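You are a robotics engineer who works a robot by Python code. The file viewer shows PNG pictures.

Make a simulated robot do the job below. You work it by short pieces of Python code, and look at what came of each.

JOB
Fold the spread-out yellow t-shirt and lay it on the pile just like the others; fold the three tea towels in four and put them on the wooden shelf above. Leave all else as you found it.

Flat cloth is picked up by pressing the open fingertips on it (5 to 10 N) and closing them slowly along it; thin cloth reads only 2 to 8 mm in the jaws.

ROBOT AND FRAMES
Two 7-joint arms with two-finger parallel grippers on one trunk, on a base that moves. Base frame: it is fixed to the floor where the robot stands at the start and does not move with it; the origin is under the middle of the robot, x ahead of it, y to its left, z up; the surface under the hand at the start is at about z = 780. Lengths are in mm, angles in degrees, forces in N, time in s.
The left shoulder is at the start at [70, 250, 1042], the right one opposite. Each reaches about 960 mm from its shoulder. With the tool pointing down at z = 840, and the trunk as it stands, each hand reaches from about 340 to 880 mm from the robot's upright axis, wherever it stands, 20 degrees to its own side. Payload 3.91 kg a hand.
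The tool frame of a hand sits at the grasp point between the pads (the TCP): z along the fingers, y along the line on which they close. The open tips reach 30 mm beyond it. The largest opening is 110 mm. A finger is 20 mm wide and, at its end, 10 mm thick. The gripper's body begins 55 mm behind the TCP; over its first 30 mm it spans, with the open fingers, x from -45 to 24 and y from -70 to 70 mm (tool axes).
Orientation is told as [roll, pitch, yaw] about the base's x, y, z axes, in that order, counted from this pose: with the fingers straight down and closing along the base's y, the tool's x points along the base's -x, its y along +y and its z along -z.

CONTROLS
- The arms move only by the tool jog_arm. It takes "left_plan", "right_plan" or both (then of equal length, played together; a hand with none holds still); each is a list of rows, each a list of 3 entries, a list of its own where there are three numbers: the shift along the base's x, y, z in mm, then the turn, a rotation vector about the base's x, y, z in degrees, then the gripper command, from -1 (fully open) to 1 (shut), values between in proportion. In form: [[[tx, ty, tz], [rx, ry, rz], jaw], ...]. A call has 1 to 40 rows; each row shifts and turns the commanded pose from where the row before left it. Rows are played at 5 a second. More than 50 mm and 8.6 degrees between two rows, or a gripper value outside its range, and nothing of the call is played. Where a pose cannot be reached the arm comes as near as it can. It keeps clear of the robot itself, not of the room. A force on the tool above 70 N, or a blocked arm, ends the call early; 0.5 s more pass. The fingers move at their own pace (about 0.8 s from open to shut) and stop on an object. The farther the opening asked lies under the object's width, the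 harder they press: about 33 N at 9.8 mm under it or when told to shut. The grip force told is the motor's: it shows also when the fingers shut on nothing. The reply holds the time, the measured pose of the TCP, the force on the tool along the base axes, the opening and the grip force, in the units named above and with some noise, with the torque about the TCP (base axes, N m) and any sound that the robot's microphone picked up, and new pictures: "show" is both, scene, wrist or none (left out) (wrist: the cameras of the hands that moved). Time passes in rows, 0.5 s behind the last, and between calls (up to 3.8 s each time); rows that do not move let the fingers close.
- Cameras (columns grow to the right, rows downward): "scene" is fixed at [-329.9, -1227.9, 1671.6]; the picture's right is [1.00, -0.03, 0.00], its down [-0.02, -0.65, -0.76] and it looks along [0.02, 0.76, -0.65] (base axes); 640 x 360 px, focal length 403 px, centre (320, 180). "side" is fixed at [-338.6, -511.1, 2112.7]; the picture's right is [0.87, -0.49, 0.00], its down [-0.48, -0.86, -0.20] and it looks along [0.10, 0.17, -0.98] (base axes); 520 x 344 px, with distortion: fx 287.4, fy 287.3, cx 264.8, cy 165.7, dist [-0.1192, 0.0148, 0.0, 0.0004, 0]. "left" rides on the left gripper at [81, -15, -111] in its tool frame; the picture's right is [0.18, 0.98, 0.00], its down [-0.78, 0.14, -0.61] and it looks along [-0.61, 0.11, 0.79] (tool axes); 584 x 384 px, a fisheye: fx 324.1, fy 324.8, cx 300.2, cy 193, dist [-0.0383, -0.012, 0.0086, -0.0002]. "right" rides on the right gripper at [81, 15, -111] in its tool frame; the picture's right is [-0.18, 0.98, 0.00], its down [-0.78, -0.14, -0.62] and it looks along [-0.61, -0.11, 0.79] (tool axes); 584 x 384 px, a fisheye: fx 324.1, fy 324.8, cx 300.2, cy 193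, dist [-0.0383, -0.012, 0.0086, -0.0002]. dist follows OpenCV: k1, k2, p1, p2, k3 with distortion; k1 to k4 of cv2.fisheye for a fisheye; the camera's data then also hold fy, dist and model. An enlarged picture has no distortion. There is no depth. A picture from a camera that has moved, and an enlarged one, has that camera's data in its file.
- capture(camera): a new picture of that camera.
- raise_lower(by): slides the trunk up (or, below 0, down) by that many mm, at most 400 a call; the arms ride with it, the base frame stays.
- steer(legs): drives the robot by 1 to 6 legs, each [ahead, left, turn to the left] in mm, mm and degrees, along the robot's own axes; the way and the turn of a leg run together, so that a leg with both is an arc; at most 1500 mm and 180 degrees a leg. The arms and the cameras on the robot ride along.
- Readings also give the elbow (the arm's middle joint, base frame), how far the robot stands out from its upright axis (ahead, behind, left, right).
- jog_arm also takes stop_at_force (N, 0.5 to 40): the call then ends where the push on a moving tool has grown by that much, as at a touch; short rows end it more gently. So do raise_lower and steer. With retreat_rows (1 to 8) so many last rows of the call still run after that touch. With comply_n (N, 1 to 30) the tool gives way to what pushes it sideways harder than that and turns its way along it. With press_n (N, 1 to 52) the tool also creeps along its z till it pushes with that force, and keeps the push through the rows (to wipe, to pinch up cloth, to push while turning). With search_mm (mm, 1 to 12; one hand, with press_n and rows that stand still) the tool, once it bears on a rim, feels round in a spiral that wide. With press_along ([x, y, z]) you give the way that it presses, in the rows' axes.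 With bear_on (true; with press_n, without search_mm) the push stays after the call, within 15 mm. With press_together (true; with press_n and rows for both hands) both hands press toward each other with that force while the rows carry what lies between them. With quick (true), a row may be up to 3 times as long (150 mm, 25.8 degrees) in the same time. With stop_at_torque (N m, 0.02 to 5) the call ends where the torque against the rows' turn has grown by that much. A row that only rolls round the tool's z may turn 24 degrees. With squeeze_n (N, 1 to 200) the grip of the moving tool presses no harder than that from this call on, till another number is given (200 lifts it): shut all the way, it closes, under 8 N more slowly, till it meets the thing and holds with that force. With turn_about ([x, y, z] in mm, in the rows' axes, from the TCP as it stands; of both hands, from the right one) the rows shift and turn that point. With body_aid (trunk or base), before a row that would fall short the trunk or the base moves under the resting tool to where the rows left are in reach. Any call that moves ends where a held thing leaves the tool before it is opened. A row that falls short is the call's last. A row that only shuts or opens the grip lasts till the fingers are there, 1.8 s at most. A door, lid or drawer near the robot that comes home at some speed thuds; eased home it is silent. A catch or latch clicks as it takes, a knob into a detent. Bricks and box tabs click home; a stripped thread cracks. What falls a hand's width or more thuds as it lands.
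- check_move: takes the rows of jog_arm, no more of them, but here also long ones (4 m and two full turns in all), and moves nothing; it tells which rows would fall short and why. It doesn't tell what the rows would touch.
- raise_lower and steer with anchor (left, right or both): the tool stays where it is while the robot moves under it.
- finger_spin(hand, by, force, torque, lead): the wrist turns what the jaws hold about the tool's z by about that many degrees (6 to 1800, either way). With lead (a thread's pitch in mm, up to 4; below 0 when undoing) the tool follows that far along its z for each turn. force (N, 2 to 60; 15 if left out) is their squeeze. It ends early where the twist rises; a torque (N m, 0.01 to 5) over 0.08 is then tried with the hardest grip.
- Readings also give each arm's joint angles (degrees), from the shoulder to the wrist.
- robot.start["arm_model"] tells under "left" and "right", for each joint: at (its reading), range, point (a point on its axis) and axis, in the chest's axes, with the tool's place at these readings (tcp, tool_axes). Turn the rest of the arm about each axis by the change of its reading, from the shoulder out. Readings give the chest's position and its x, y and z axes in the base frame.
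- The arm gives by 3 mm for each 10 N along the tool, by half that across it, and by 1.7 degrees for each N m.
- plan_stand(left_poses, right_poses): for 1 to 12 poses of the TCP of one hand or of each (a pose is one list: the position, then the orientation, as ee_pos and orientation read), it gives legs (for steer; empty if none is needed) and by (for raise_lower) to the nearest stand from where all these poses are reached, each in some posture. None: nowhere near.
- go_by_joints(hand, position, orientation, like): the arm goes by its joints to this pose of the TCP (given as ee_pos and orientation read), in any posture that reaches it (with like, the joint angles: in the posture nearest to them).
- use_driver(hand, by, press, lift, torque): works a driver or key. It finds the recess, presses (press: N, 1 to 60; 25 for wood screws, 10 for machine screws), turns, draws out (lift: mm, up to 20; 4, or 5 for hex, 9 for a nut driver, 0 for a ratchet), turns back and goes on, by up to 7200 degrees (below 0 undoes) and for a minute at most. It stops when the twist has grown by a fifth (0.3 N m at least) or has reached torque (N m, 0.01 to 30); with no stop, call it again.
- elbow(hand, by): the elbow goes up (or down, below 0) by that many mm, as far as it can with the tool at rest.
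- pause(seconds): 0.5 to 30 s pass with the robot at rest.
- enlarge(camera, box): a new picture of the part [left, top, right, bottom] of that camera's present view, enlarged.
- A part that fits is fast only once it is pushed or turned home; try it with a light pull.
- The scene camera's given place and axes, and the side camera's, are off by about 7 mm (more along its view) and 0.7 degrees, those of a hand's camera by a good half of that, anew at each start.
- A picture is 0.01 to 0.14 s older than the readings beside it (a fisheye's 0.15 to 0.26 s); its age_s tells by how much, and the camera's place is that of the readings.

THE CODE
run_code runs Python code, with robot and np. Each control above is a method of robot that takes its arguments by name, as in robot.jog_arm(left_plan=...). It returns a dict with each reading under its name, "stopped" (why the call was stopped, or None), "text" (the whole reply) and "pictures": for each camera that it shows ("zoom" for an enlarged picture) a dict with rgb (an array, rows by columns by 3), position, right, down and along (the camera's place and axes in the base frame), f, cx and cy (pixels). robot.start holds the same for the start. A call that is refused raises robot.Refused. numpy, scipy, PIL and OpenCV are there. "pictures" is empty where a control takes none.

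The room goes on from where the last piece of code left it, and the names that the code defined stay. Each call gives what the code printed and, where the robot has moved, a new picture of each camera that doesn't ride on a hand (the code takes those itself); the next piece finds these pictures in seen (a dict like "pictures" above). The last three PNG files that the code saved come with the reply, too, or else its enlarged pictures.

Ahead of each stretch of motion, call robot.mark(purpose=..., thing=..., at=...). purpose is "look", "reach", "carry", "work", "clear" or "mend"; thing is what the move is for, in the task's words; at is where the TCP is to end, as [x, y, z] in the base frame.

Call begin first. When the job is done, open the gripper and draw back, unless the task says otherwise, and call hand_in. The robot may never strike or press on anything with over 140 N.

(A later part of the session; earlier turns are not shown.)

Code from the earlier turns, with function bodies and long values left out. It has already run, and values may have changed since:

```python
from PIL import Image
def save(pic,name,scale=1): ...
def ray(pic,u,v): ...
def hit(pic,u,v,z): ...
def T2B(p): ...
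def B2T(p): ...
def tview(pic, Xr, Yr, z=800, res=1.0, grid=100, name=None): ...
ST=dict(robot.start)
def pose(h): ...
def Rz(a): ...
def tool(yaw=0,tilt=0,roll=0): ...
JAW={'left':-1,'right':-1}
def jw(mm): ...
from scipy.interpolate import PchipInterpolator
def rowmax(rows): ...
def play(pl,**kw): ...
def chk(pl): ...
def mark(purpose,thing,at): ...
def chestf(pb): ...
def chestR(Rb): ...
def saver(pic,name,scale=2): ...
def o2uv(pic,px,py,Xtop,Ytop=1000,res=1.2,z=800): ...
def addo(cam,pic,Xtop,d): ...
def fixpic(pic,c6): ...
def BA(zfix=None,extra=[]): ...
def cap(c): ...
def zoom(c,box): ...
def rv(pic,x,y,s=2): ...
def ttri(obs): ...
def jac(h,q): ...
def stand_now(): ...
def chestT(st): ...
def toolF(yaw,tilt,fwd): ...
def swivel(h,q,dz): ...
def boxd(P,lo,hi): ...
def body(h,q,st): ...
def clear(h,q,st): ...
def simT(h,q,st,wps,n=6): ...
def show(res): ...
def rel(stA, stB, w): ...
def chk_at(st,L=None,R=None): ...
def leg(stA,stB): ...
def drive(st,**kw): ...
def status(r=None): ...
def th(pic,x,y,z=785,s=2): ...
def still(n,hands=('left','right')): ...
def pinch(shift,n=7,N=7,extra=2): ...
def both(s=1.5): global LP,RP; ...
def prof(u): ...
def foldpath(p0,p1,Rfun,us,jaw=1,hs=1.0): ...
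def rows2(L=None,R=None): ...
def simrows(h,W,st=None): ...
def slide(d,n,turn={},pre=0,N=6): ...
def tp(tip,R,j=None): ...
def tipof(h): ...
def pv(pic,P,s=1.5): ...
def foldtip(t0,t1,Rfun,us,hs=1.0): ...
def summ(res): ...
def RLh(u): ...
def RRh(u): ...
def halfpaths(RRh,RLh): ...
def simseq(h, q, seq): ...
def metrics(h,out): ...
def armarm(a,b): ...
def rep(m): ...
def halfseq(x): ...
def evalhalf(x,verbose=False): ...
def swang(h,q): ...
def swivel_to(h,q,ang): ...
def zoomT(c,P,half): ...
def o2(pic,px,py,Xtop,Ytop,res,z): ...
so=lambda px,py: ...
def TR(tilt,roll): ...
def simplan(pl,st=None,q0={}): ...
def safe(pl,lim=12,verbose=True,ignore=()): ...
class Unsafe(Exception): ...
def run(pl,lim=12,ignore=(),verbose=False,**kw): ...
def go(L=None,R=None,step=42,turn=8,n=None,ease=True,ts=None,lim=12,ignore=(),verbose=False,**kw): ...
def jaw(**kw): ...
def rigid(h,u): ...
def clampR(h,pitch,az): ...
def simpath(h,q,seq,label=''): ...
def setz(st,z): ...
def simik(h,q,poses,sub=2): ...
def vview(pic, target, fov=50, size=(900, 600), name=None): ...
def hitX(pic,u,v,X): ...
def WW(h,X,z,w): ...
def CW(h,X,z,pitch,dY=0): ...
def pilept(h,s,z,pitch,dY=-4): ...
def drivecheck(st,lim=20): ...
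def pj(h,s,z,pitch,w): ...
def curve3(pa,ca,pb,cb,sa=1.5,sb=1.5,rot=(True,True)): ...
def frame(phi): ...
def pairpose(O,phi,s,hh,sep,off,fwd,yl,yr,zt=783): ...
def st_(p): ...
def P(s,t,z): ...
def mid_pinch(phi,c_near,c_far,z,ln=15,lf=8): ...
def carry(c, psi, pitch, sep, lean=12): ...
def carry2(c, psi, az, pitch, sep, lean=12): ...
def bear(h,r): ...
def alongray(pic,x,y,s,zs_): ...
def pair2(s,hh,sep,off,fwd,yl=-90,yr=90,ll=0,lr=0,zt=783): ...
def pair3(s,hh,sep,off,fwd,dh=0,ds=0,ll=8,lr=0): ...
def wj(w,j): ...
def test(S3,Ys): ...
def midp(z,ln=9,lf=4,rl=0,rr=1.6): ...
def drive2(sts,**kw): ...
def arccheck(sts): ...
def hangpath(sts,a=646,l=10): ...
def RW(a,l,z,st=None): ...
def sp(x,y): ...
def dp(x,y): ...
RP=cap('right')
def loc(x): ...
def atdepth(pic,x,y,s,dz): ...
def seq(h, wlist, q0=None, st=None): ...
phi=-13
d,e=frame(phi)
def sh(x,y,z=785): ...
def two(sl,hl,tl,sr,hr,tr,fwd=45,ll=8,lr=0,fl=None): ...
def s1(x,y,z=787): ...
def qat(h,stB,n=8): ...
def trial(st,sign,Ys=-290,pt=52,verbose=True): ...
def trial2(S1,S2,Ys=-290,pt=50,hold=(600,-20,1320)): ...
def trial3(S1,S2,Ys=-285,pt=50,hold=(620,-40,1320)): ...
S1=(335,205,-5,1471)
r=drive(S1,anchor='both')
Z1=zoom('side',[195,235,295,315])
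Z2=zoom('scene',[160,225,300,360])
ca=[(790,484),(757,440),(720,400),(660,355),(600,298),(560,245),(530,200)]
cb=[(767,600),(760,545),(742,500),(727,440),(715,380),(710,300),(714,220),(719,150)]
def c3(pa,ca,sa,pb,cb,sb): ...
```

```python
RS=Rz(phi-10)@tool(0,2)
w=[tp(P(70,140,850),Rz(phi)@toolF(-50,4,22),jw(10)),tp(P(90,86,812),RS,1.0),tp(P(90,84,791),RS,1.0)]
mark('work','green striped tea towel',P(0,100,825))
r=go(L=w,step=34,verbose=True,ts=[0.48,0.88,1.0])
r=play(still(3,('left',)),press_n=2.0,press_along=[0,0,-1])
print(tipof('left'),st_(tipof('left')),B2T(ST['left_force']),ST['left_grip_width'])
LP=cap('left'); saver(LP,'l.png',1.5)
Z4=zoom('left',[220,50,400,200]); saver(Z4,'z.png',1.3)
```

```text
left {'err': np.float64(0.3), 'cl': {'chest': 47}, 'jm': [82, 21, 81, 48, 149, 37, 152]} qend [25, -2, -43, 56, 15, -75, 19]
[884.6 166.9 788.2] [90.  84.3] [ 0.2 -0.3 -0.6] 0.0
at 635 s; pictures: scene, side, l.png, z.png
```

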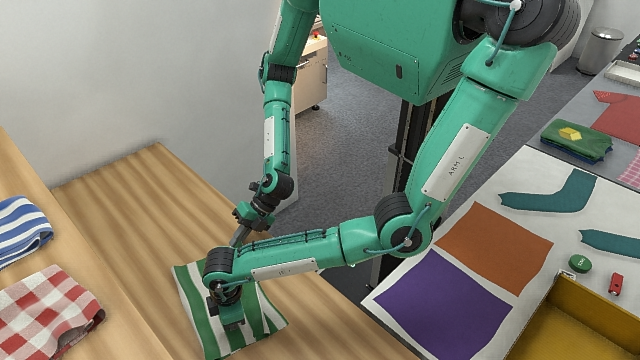

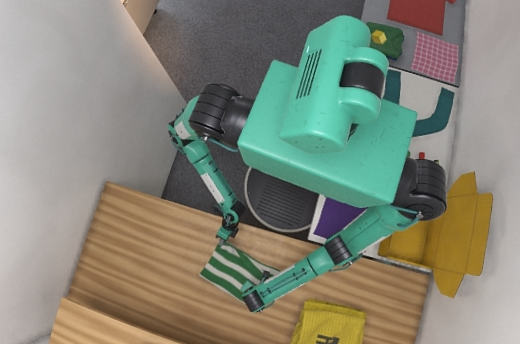

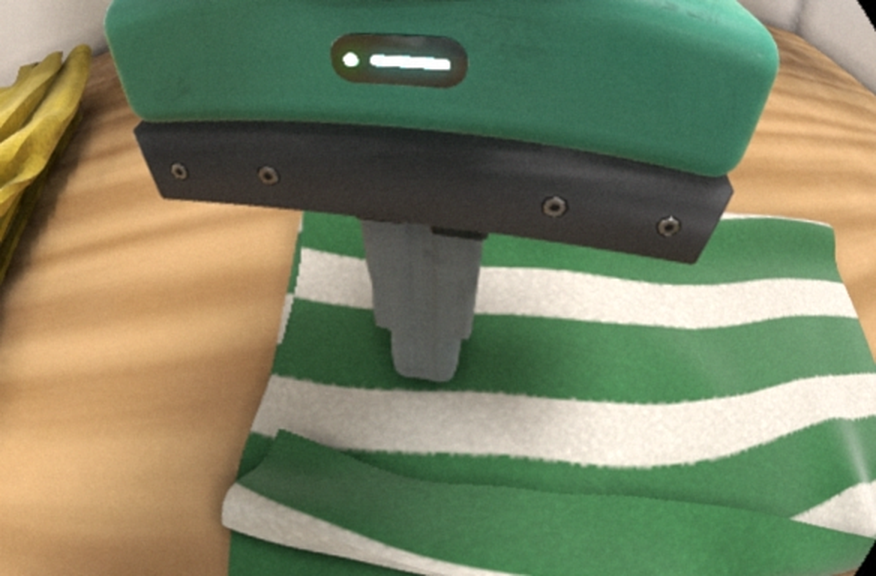

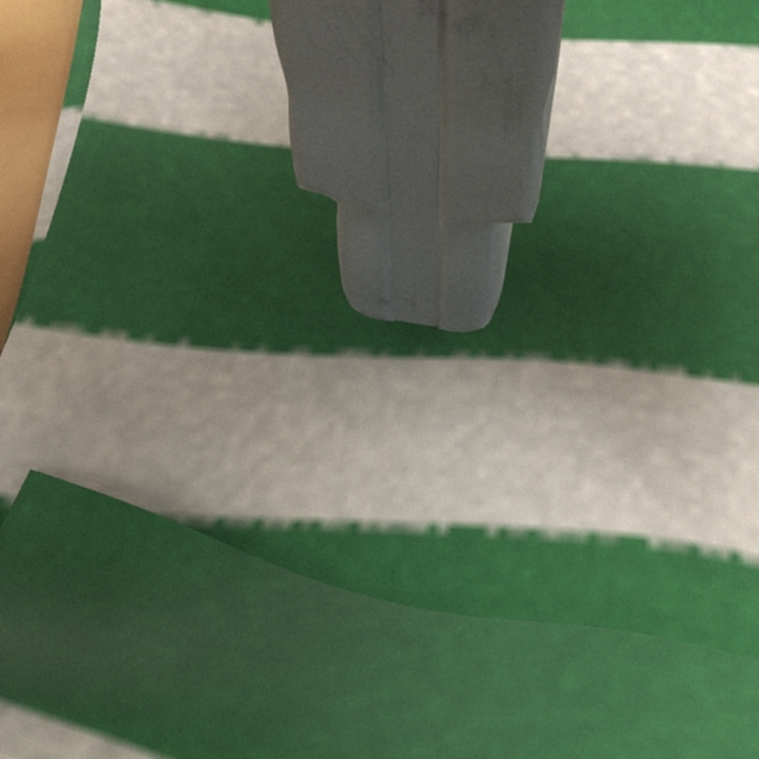

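```python
def c3r(pa,ca,sa,pb,cb,sb):
    def dens(c,n=200):
        c=np.array(c,float); dd=np.r_[0,np.cumsum(np.linalg.norm(np.diff(c,axis=0),axis=1))]; return PchipInterpolator(dd,c)(np.linspace(0,dd[-1],n))
    A=[ray(*rv(pa,p[0],p[1],sa)) for p in dens(ca,6)]; B=[ray(pb,p[0]/sb,p[1]/sb) for p in dens(cb)]
    for oa,da in A:
        es=[];ps=[]
        for ob,db in B:
            n=np.cross(da,db); es.append((ob-oa)@n/np.linalg.norm(n)); t=np.linalg.lstsq(np.c_[da,-db],ob-oa,rcond=None)[0]; ps.append(B2T(oa+t[0]*da))
        i=int(np.argmin(np.abs(es))); print('  ',np.round(st_(ps[i])),round(ps[i][2],1),round(es[i],1))
print('flap edge'); c3r(Z4,[(30,469),(190,524),(340,590),(480,617),(620,630),(755,654)],1.3,Z1,[(790,484),(757,440),(720,400),(660,355),(600,298),(560,245),(530,200)],2.2)
print('w2 far'); c3r(Z4,[(16,322),(200,345),(400,353),(600,360),(755,382)],1.3,Z1,[(781,531),(720,490),(660,443),(610,400),(560,360),(500,323)],2.2)
print('w2 near'); c3r(Z4,[(200,520),(400,527),(600,535),(755,558)],1.3,Z1,[(808,490),(750,445),(690,400),(640,358),(590,320),(530,285)],2.2)
```

```text
flap edge
   [ 68. 138.] 768.7 -4.8
   [ 69. 122.] 749.6 0.0
   [ 64. 102.] 739.2 0.0
   [58. 81.] 741.7 0.0
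   [56. 59.] 741.9 0.2
   [53. 38.] 740.4 0.1
w2 far
   [ 90. 145.] 768.4 -4.3
   [ 96. 127.] 752.5 0.0
   [ 94. 103.] 753.8 0.3
   [90. 80.] 760.0 -0.4
   [85. 59.] 767.2 -0.3
   [81. 40.] 768.9 0.2
w2 near
   [ 72. 120.] 741.4 0.2
   [ 68. 102.] 749.5 0.1
   [65. 86.] 755.9 0.4
   [63. 71.] 761.5 -0.3
   [59. 57.] 769.5 0.1
   [57. 43.] 768.1 -0.2
at 635 s; pictures: none, as the robot has not moved
```

```python
for z in (778,781,784,787,790):
    a=st_(th(Z4,560,532,z,1.3)); b=st_(th(Z4,560,358,z,1.3)); c=st_(th(Z4,600,160,z,1.3)); dd=st_(th(Z4,600,40,z,1.3)); f=st_(th(Z4,400,603,z,1.3))
    print(z,np.round([a[0],b[0],c[0],dd[0],dd[0]-a[0],c[0]-a[0],dd[0]-b[0]],1),np.round(f,1))
print([s1(*q) for q in [(640,358),(610,400),(585,462),(560,505)]])
```

```text
778 [ 56.9  80.  112.7 137.   80.1  55.8  57. ] [48.5 88.3]
781 [ 55.8  78.5 110.5 134.3  78.5  54.7  55.8] [47.6 88.3]
784 [ 54.7  76.9 108.3 131.6  76.9  53.6  54.7] [46.7 88.2]
787 [ 53.6  75.4 106.1 128.9  75.3  52.5  53.5] [45.8 88.1]
790 [ 52.6  73.8 103.9 126.2  73.6  51.3  52.4] [44.9 88.1]
[array([53.3, 40. ]), array([77.5, 36.8]), array([108.3,  40.4]), array([131.3,  39.5])]
at 635 s; pictures: none, as the robot has not moved
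```

```python
r=play(still(4,('left',)),press_n=3.0,press_along=[0,0,-1])
zt=tipof('left')[2]; Fz=B2T(ST['left_force'])[2]; print(zt,Fz)
if Fz>0.8:
    z0=zt+3.2
    w=[tp(P(84,85,z0),RS),tp(P(50,91,z0),RS),tp(P(18,96,z0+1),RS),tp(P(-8,100,z0+9),RS),tp(P(-16,98,z0+45),RS)]
    r=go(L=w,n=13,ts=[0.1,0.35,0.6,0.8,1.0],ease=False)
    print(tipof('left'))
    Z1=zoom('side',[195,235,295,315]); save(Z1,'d.png',2.2)
    Z2=zoom('scene',[160,225,300,360]); save(Z2,'s.png',2.0)
    LP=cap('left'); saver(LP,'l.png',1.5)
```

```text
783.4149858691082 1.8
[783.7 204.2 830.6]
at 640 s; pictures: scene, side, d.png, s.png, l.png
```

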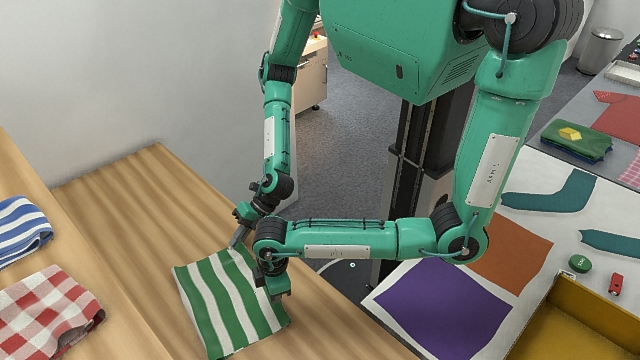

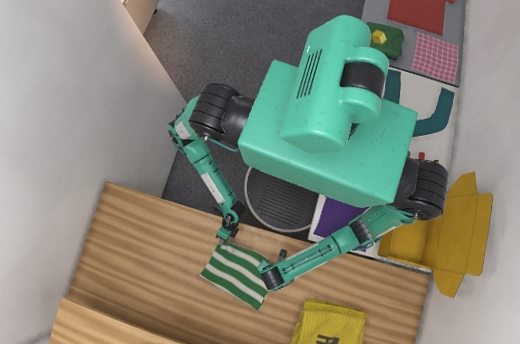

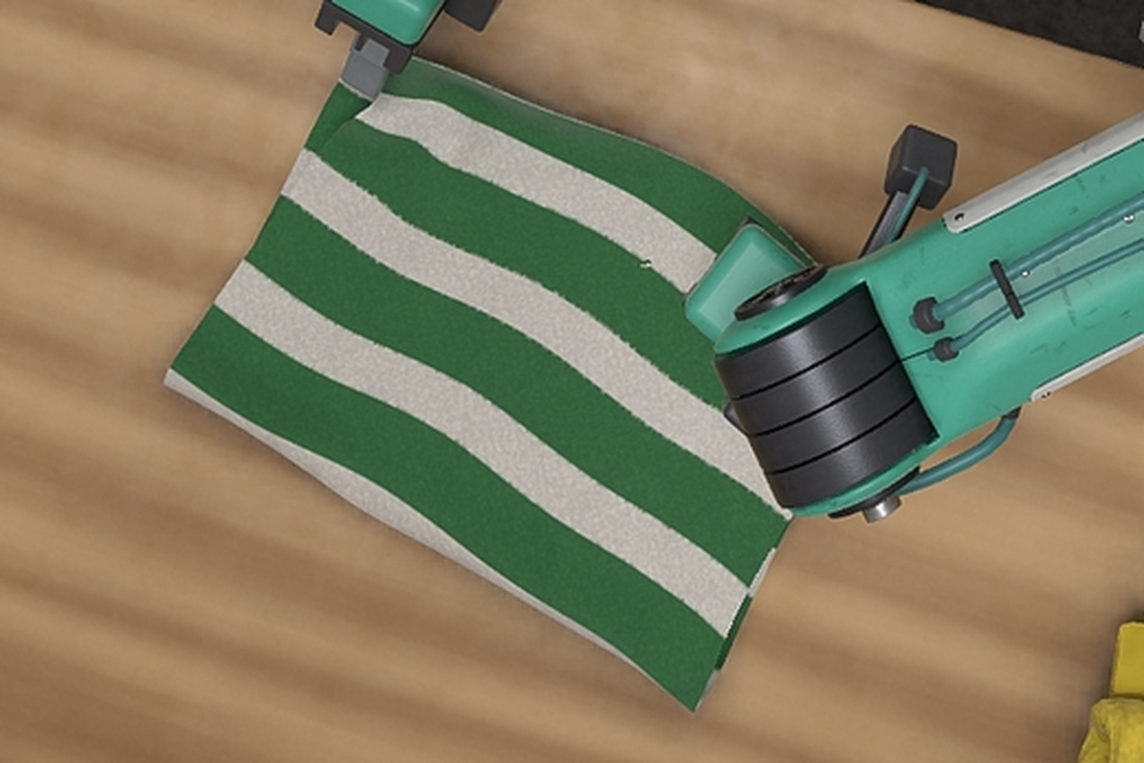

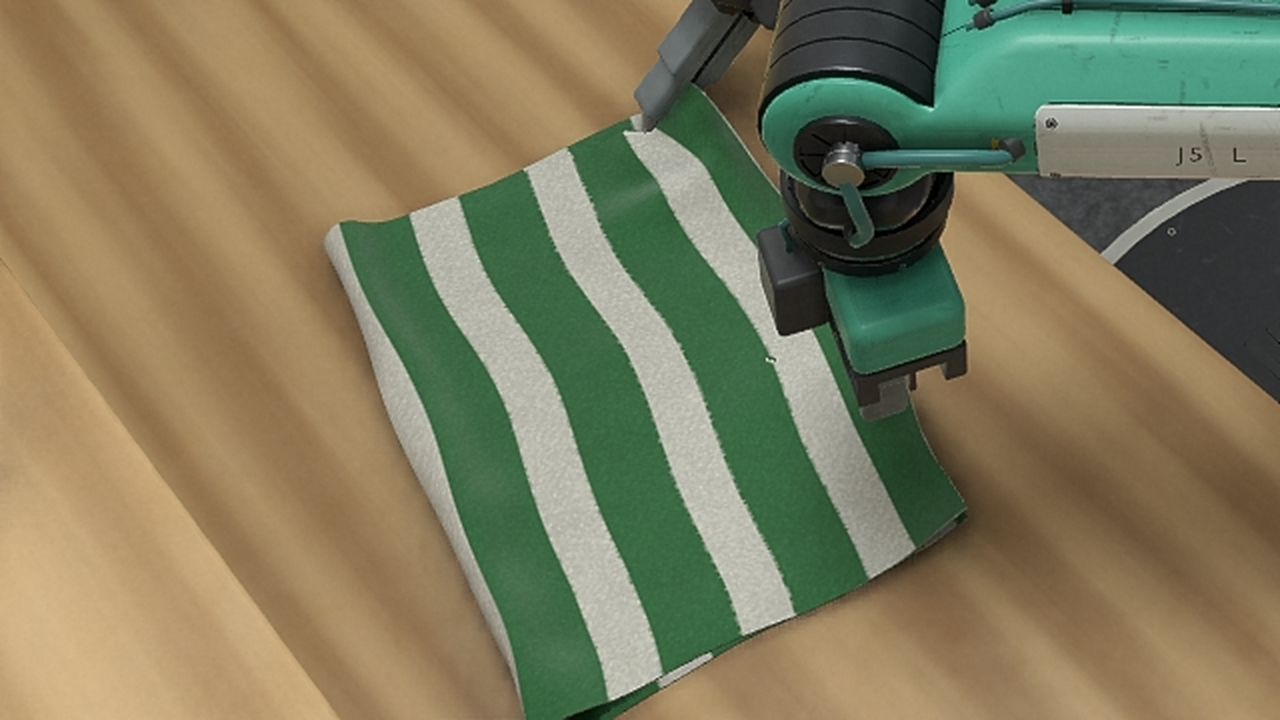

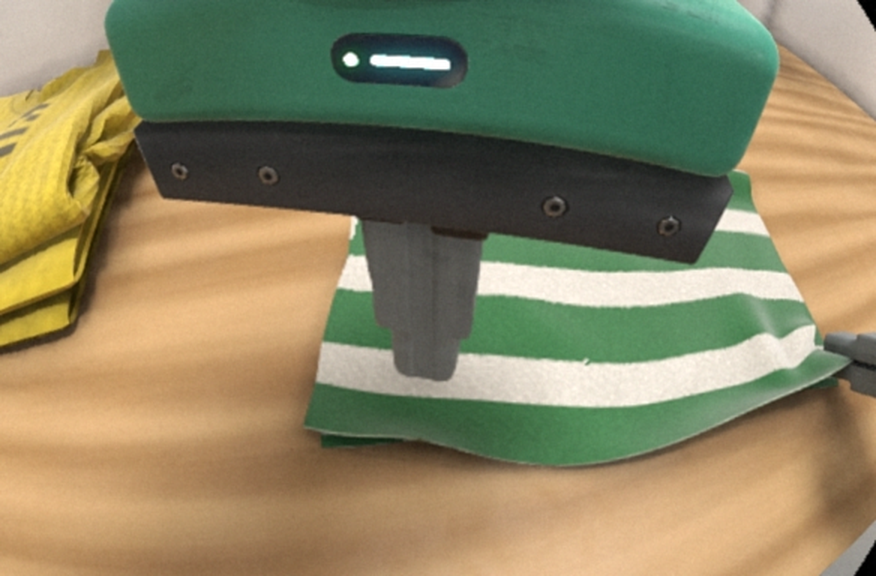

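```python
a,b=two(0,0,0,-1,20,-147); a2,b2=two(0,0,0,-2,27,-196)
Rw=[(b[0],b[1],jw(20)),(b2[0],b2[1],jw(24)),tp(P(30,-200,865),Rz(phi)@toolF(110,2,30),jw(40)),tp(P(120,-110,880),Rz(phi)@toolF(150,4,8),jw(52))]
Lw=[tp(P(-14,92,832),RS,jw(20)),tp(P(-10,75,836),Rz(phi-7)@tool(0,4),jw(34)),tp(P(-2,45,840),Rz(phi-4)@tool(0,7),jw(52)),tp(P(5,10,840),Rz(phi)@tool(0,9),jw(52))]
mark('reach','green striped tea towel',P(165,0,815))
r=go(L=Lw,R=Rw,ts=[0.16,0.34,0.62,1.0],n=18,ease=False,verbose=True); status(r)
Z1=zoom('side',[190,225,300,320]); save(Z1,'d.png',2.2)
both()
```

```text
left {'err': np.float64(0.1), 'cl': {'chest': 25}, 'jm': [77, 20, 101, 59, 153, 29, 134]} qend [11, -3, -46, 79, 0, -82, 38]
right {'err': np.float64(0.3), 'cl': {'table': 32}, 'jm': [62, 54, 73, 38, 116, 45, 82]} qend [41, 34, -74, 85, 48, -70, -90]
arm-arm 70
stopped: None
t 644.1 stand [337.9, 209.0, -4.9, 1470.6]
left p [781.7 114.6 869.4] z [0.15, -0.03, -0.99] y [0.22, 0.97, 0.0] w 51.1 gf 0.0 F [ 0.3 -0.6 -0.4] elb [515, 408, 1082] q [11, -3, -46, 80, 1, -82, 38]
right p [868.5 -29.5 909.4] z [0.09, 0.02, -1.0] y [-0.68, -0.73, -0.07] w 52.9 gf 0.2 F [ 0.1 -0.1 -0.4] elb [592, -274, 1213] q [40, 34, -73, 85, 47, -70, -90]
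at 644 s; pictures: scene, side, d.png, l.png, r.png
```

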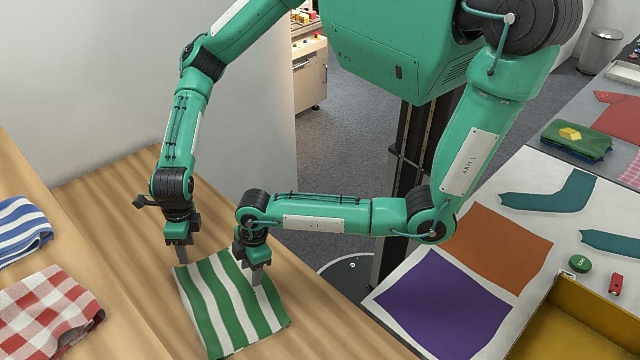

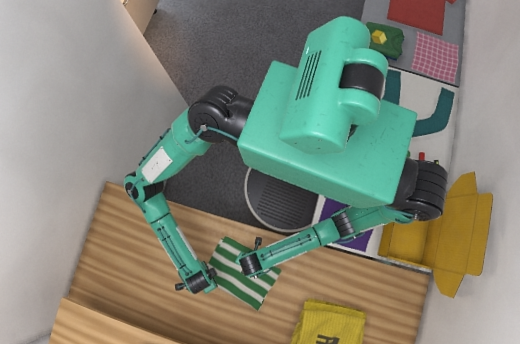

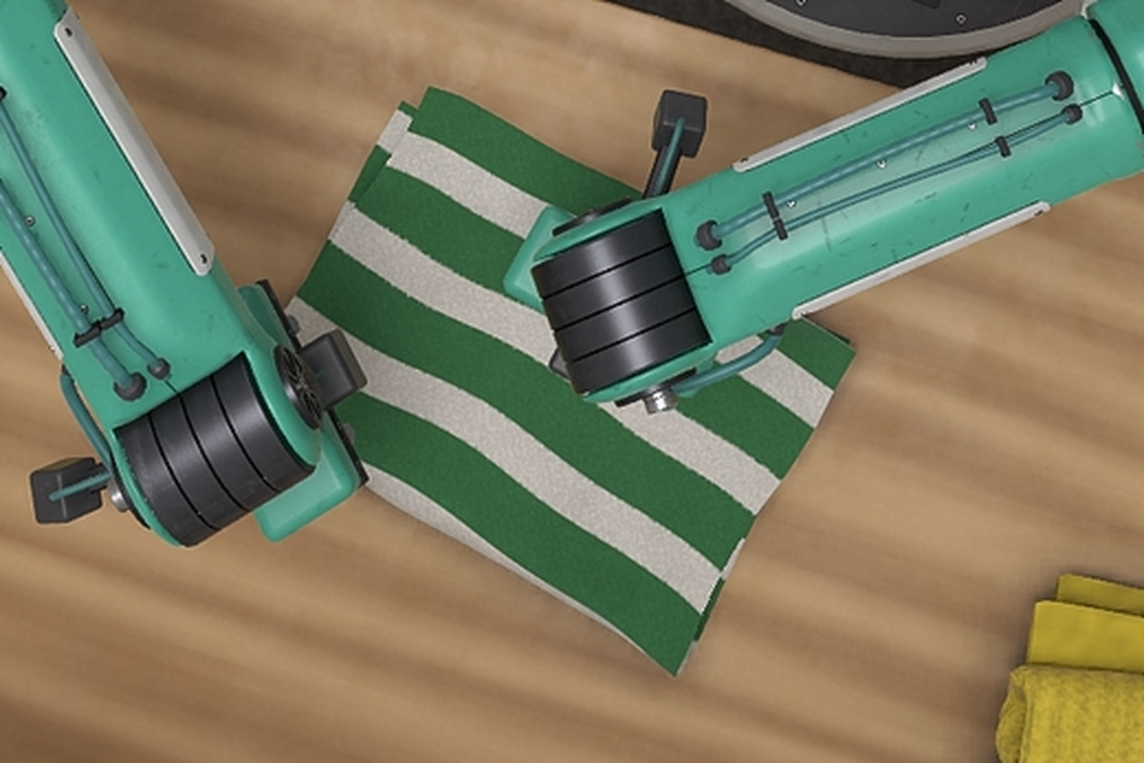

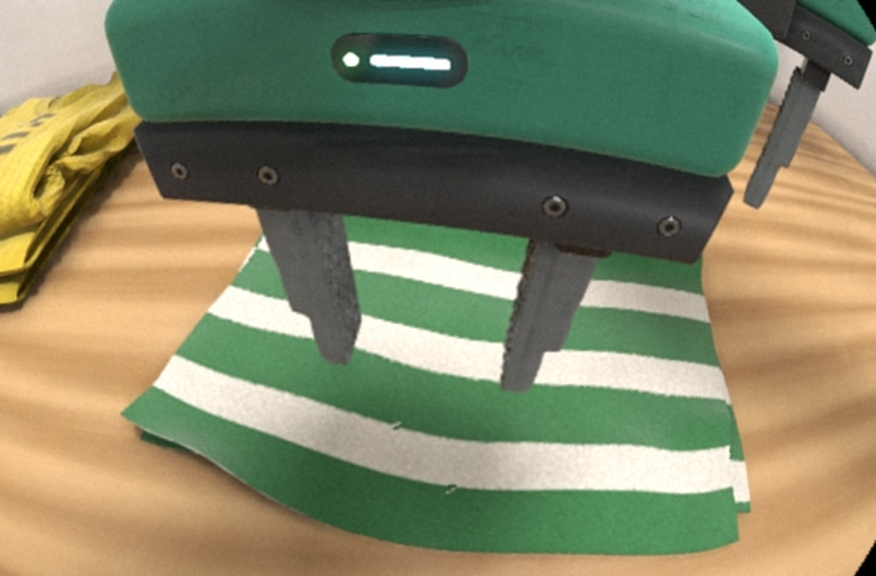

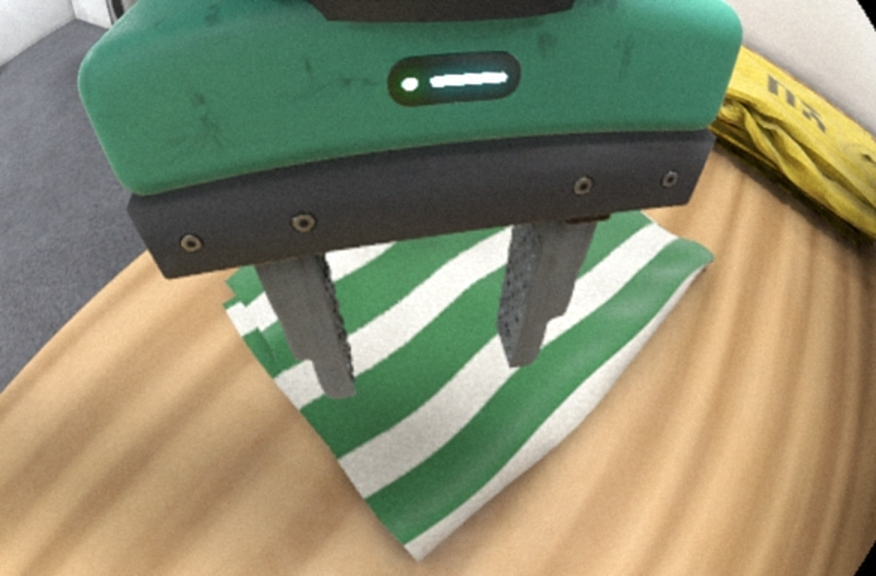

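```python
def s1(x,y,z=787): return np.round(st_(B2T(hit(Z1,x/2.2,y/2.2,z))),1)
for nm,q in [('B',(429,86)),('D',(401,101)),('v0',(856,350)),('foldL',(677,676)),('w3a R',(296,296)),('foldmid',(480,545)),('w3b mid',(500,483)),('w2a R',(347,200))]: print('side',nm,s1(*q))
for nm,q in [('B',(738,541)),('D',(750,511)),('v0',(121,413)),('A',(140,437)),('hem mid',(440,546)),('w1a mid',(450,489)),('w1b mid',(440,435)),('w2a',(440,366)),('w2b',(440,333)),('w1a L',(153,384)),('w1a R',(733,488))]: print('L',nm,np.round(st_(th(LP,*q,784,1.5)),1))
for nm,q in [('foldR',(418,561)),('foldL',(713,258)),('fold mid',(600,400)),('w4 edge mid',(585,398)),('w3b mid',(552,350)),('D',(222,305)),('B',(226,280))]: print('R',nm,np.round(st_(th(RP,*q,792 if 'fold' in nm else 787,1.5)),1))
ims=[tview(pp,(690,1010),(-110,290),z=zz,res=0.7,grid=50) for pp,zz in((LP,784),(RP,788))]
im=Image.new('RGB',(ims[0].width*2,ims[0].height)); im.paste(ims[0],(0,0)); im.paste(ims[1],(ims[0].width,0)); im.save('t.png')
```

```text
side B [ -32. -147.]
side D [ -16.3 -157.2]
side v0 [-24.6 147.6]
side foldL [180.  142.7]
side w3a R [ 109.4 -154.1]
side foldmid [174.6   9.6]
side w3b mid [140.    2.7]
side w2a R [  48.2 -156. ]
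L B [ -36.4 -135.7]
L D [ -21.6 -144.8]
L v0 [-23.9 156.1]
L A [-32.1 138.1]
L hem mid [-43.5  -4.2]
L w1a mid [-18.5  -4. ]
L w1b mid [5.9 4. ]
L w2a [42.7 10. ]
L w2b [63.  13.2]
L w1a L [ -2.4 146.8]
L w1a R [  -9.1 -136. ]
R foldR [ 171.6 -148.8]
R foldL [166.4 149.4]
R fold mid [171.8 -17.8]
R w4 edge mid [164.6 -20.8]
R w3b mid [130.5 -13.4]
R D [ -13.4 -151.9]
R B [ -29.1 -141.4]
at 644 s; pictures: t.png
```

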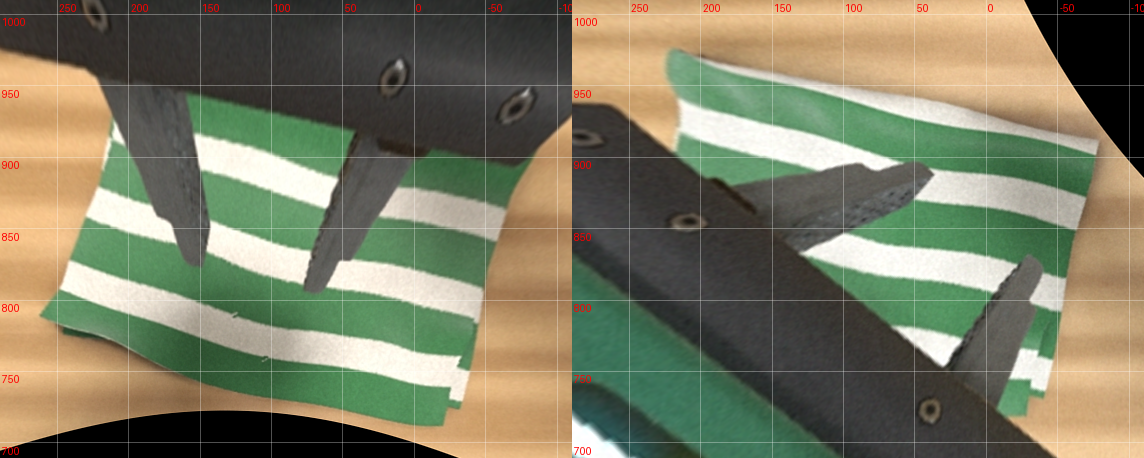

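```python
cn=P(3,1,784); cf=P(146,-1,784)
a1,b1=midp(830,ln=3,lf=2,rr=1.25); a2,b2=midp(789,ln=2,lf=2,rr=1.25)
mark('reach','green striped tea towel',b2[0])
r=go(L=[(tp(P(4,5,825),a1[1])[0],a1[1],jw(52)),(a2[0],a2[1],jw(52))],R=[(b1[0],b1[1],jw(52)),(b2[0],b2[1],jw(52))],ts=[0.7,1.0],step=30,verbose=True)
r=play(still(5),press_n=8,press_along=[0,0,-1])
for h in('left','right'): print(h,st_(tipof(h)),tipof(h)[2],bear(h,r),ST[h+'_grip_width'])
ZL=zoom('left',[190,60,430,260]); saver(ZL,'z.png',1.3); ZR=zoom('right',[180,60,420,260]); saver(ZR,'z2.png',1.3)
```

```text
left {'err': np.float64(0.2), 'cl': {'chest': 10}, 'jm': [77, 17, 101, 64, 160, 31, 134]} qend [14, -6, -45, 66, 4, -79, 36]
right {'err': np.float64(0.1), 'cl': {}, 'jm': [107, 34, 67, 48, 108, 44, 43]} qend [45, 11, -80, 50, 56, -63, -129]
arm-arm 25
left [2.3 1.1] 783.0245790478529 (23.8, 18.0, array([0.3, 0.6, 8.8])) 51.1
right [145.9  -1.3] 787.5177713306637 (1.3, -5.5, array([-0.8, -2.4, 10.4])) 51.9
at 648 s; pictures: scene, side, z.png, z2.png
```

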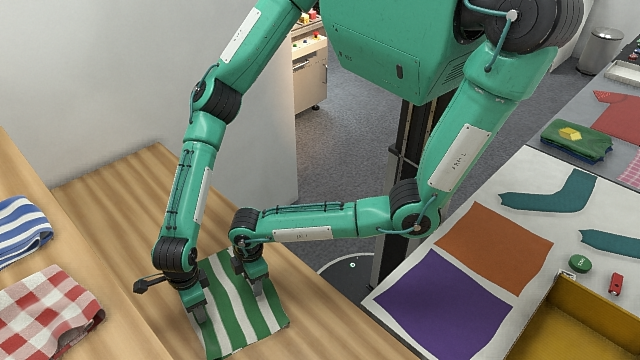

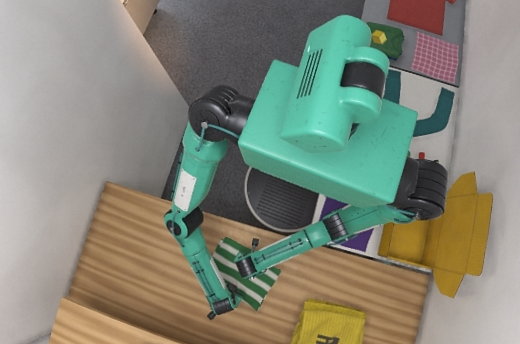

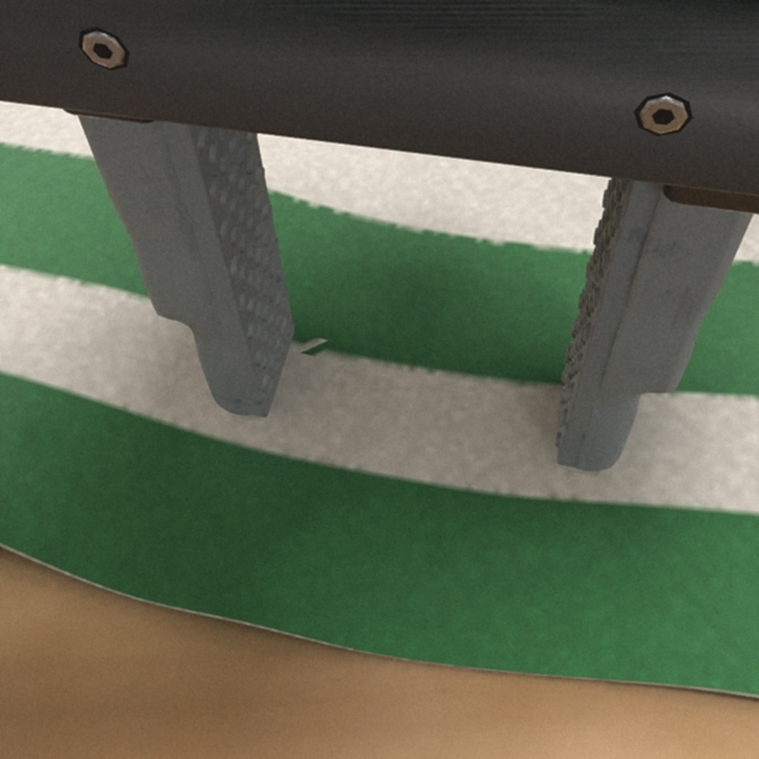

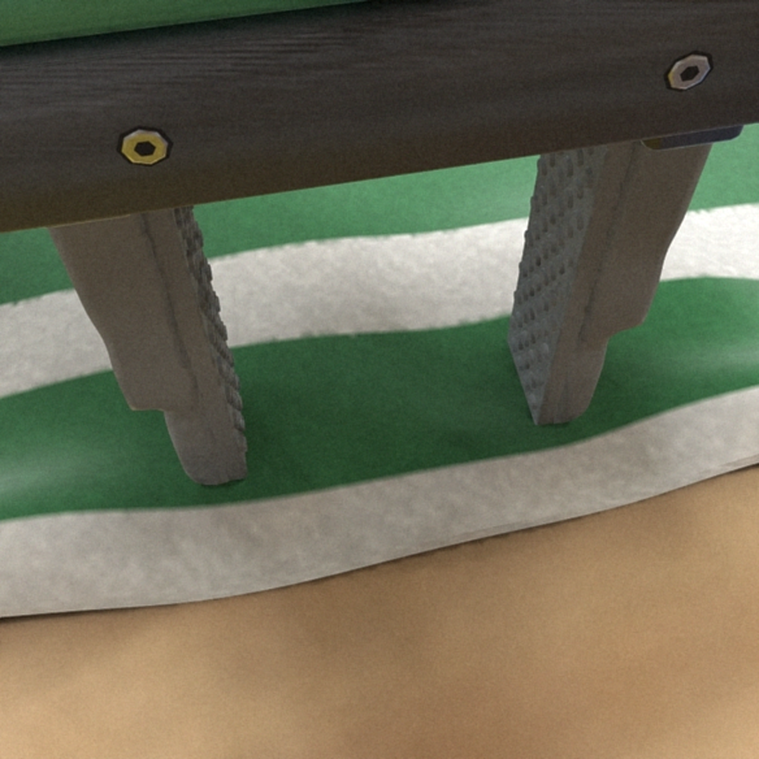

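```python
pl={'left_plan':[[[0,0,0],T2B(0.9*d).tolist(),JAW['left']]]+[[[0,0,0],[0,0,0],JAW['left']]]*2,'right_plan':[[[0,0,0],[0,0,0],JAW['right']]]*3}
r=play(pl,press_n=8,press_along=[0,0,-1])
bl=bear('left',r); br=bear('right',r); print(bl,br)
if abs(bl[0])<15 and abs(br[0])<15:
    js=np.linspace(JAW['left'],jw(27),6)[1:]
    r=play({h+'_plan':[[[0,0,0],[0,0,0],float(j)] for j in js] for h in('left','right')},press_n=8,press_along=[0,0,-1])
    for h in('left','right'): print(h,st_(tipof(h)),tipof(h)[2],bear(h,r),ST[h+'_grip_width'])
ZL=zoom('left',[190,20,430,240]); saver(ZL,'z.png',1.3); ZR=zoom('right',[180,20,420,240]); saver(ZR,'z2.png',1.3)
Z1=zoom('side',[190,225,300,320]); save(Z1,'d.png',2.2)
```

```text
(-8.0, 16.9, array([-0.4,  1.1,  9.1])) (-8.5, -5.0, array([-0.5, -2. ,  7.2]))
left [2.8 0.4] 782.9243507695923 (-0.4, 16.6, array([ 0.6, -0.4,  7.7])) 27.2
right [146.3  -1.3] 787.3162639126565 (-6.8, 6.8, array([-1.1, -3. ,  8.2])) 25.5
at 656 s; pictures: scene, side, z.png, z2.png, d.png
```

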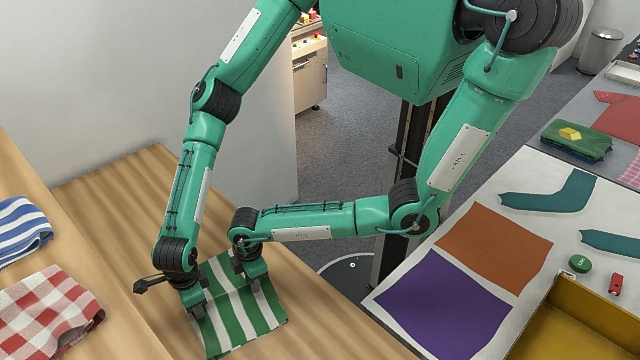

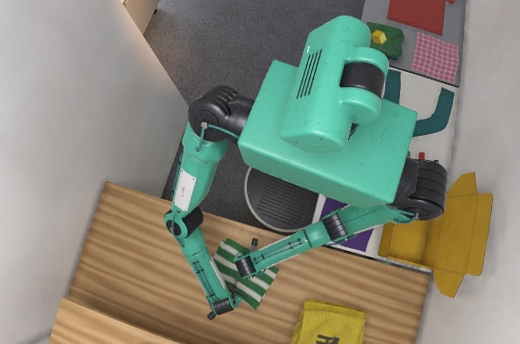

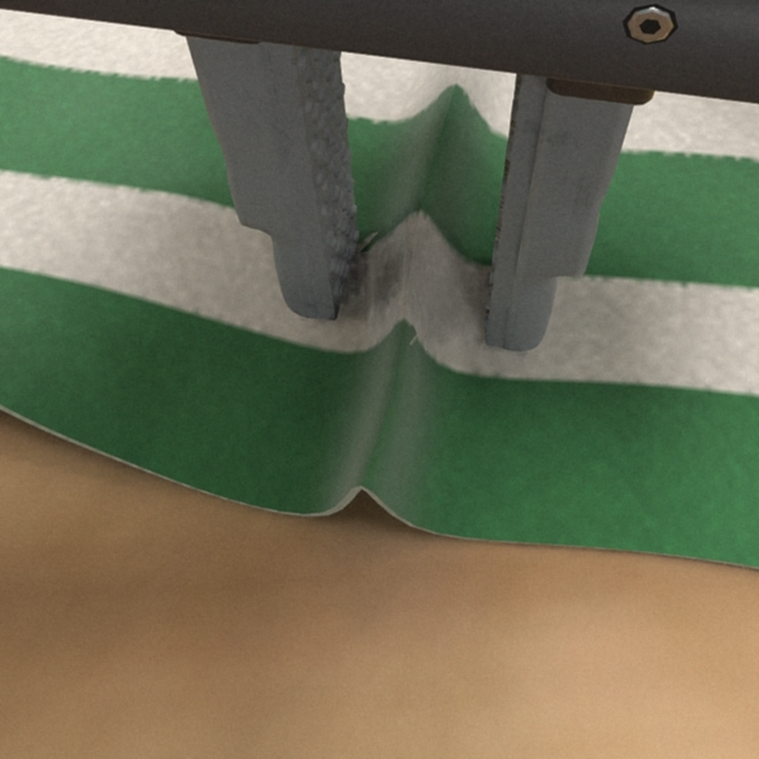

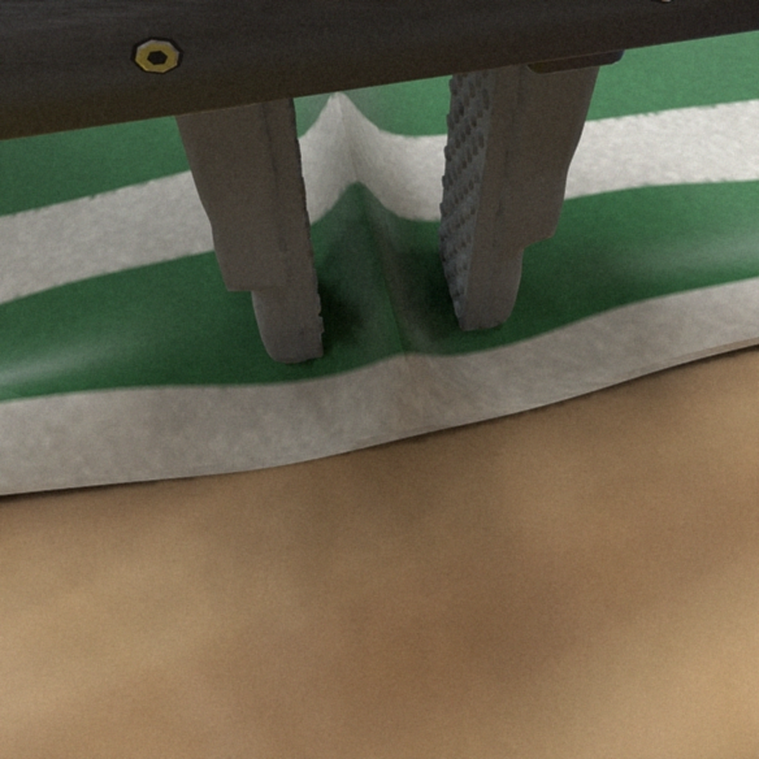

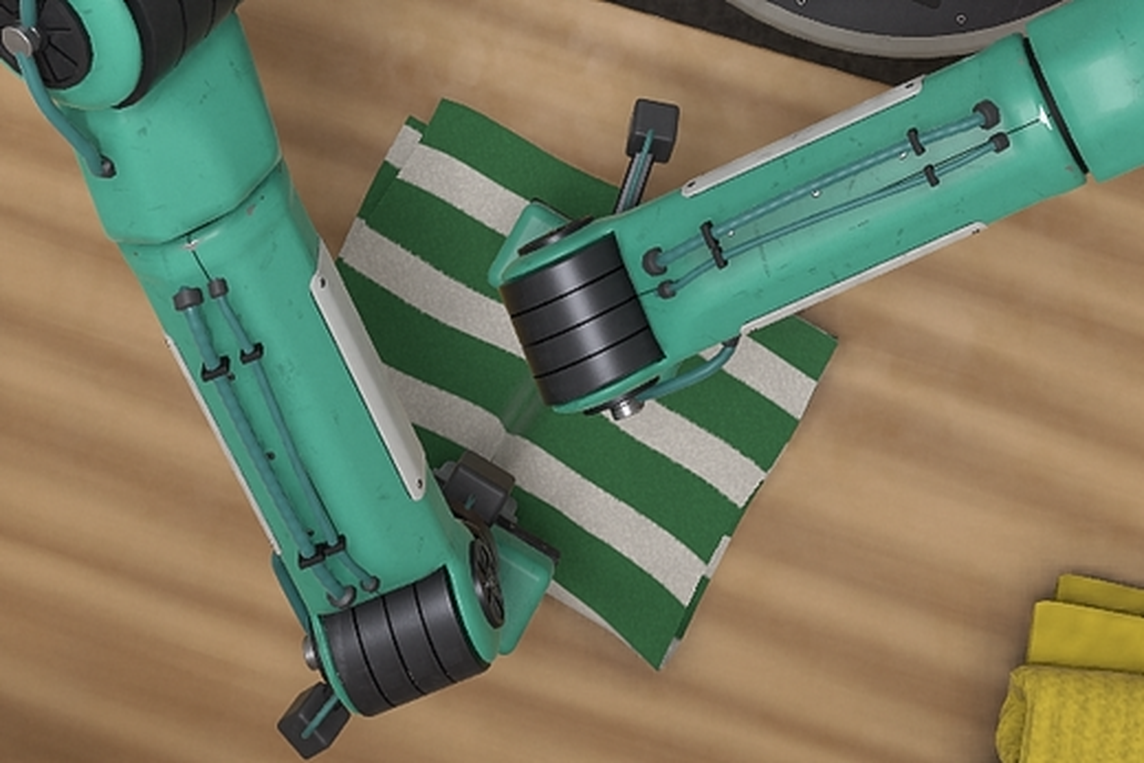

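```python
r=pinch({'left':[0,0,0],'right':[0,0,0]},n=6,N=8,extra=2)
for h in('left','right'): print(h,st_(tipof(h)),tipof(h)[2],ST[h+'_grip_width'],ST[h+'_grasp_force'])
ZL=zoom('left',[190,20,430,240]); saver(ZL,'z.png',1.3); ZR=zoom('right',[180,20,420,240]); saver(ZR,'z2.png',1.3)
Z1=zoom('side',[190,225,300,320]); save(Z1,'d.png',2.2)
```

```text
left [2.8 0.5] 782.9222951432307 2.3 20.1
right [146.2  -0.5] 787.5179993250116 2.3 18.0
at 664 s; pictures: scene, side, z.png, z2.png, d.png
```

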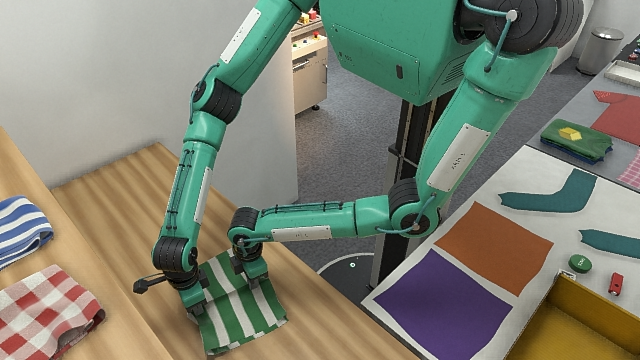

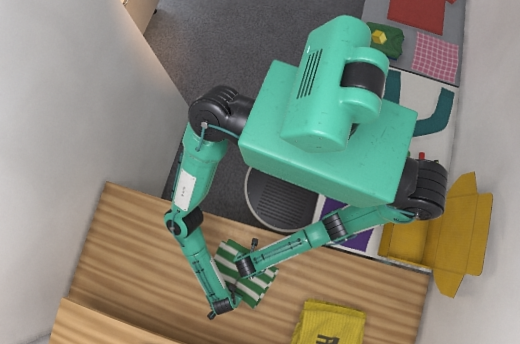

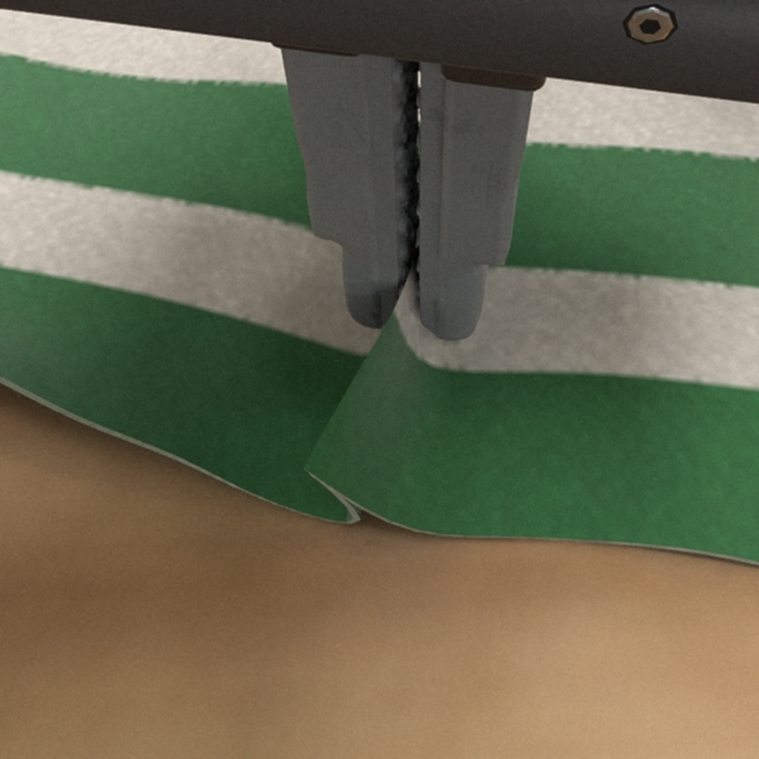

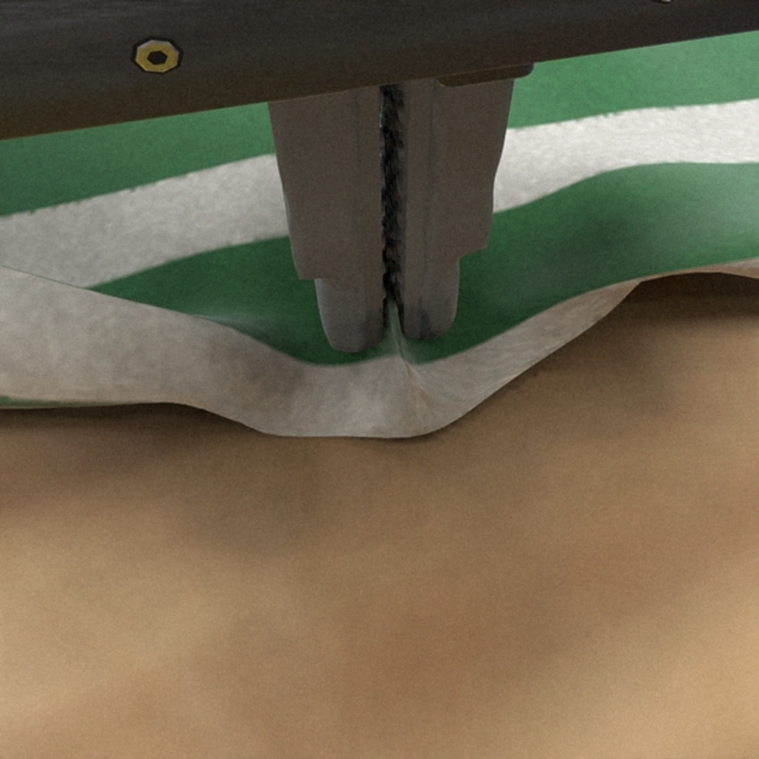

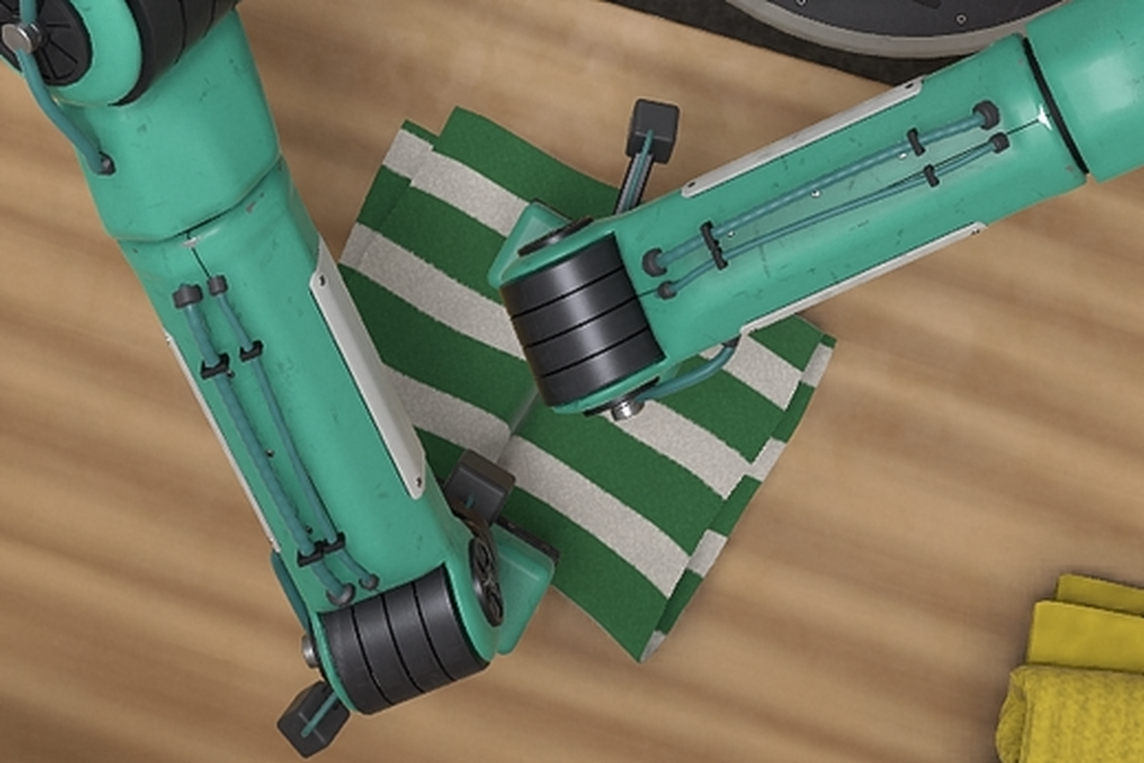

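```python
mark('mend','green striped tea towel',pose('right')[0])
js=np.linspace(jw(6),jw(64),8)
r=play({h+'_plan':[[[0,0,0],[0,0,0],float(j)] for j in js]+[[[0,0,0],[0,0,0],float(js[-1])]] for h in('left','right')},press_n=6,press_along=[0,0,-1])
for h in('left','right'): print(h,st_(tipof(h)),tipof(h)[2],bear(h,r),ST[h+'_grip_width'])
ZL=zoom('left',[170,20,450,260]); saver(ZL,'z.png',1.3); ZR=zoom('right',[160,20,440,260]); saver(ZR,'z2.png',1.3)
Z1=zoom('side',[190,225,300,320]); save(Z1,'d.png',2.2)
```

```text
left [3.1 1.4] 783.0205591430312 (-0.3, 19.0, array([1.4, 1. , 6.5])) 63.6
right [146.1   0.2] 787.8148478303095 (21.4, 6.8, array([0.1, 0.6, 6.4])) 63.5
at 668 s; pictures: scene, side, z.png, z2.png, d.png
```

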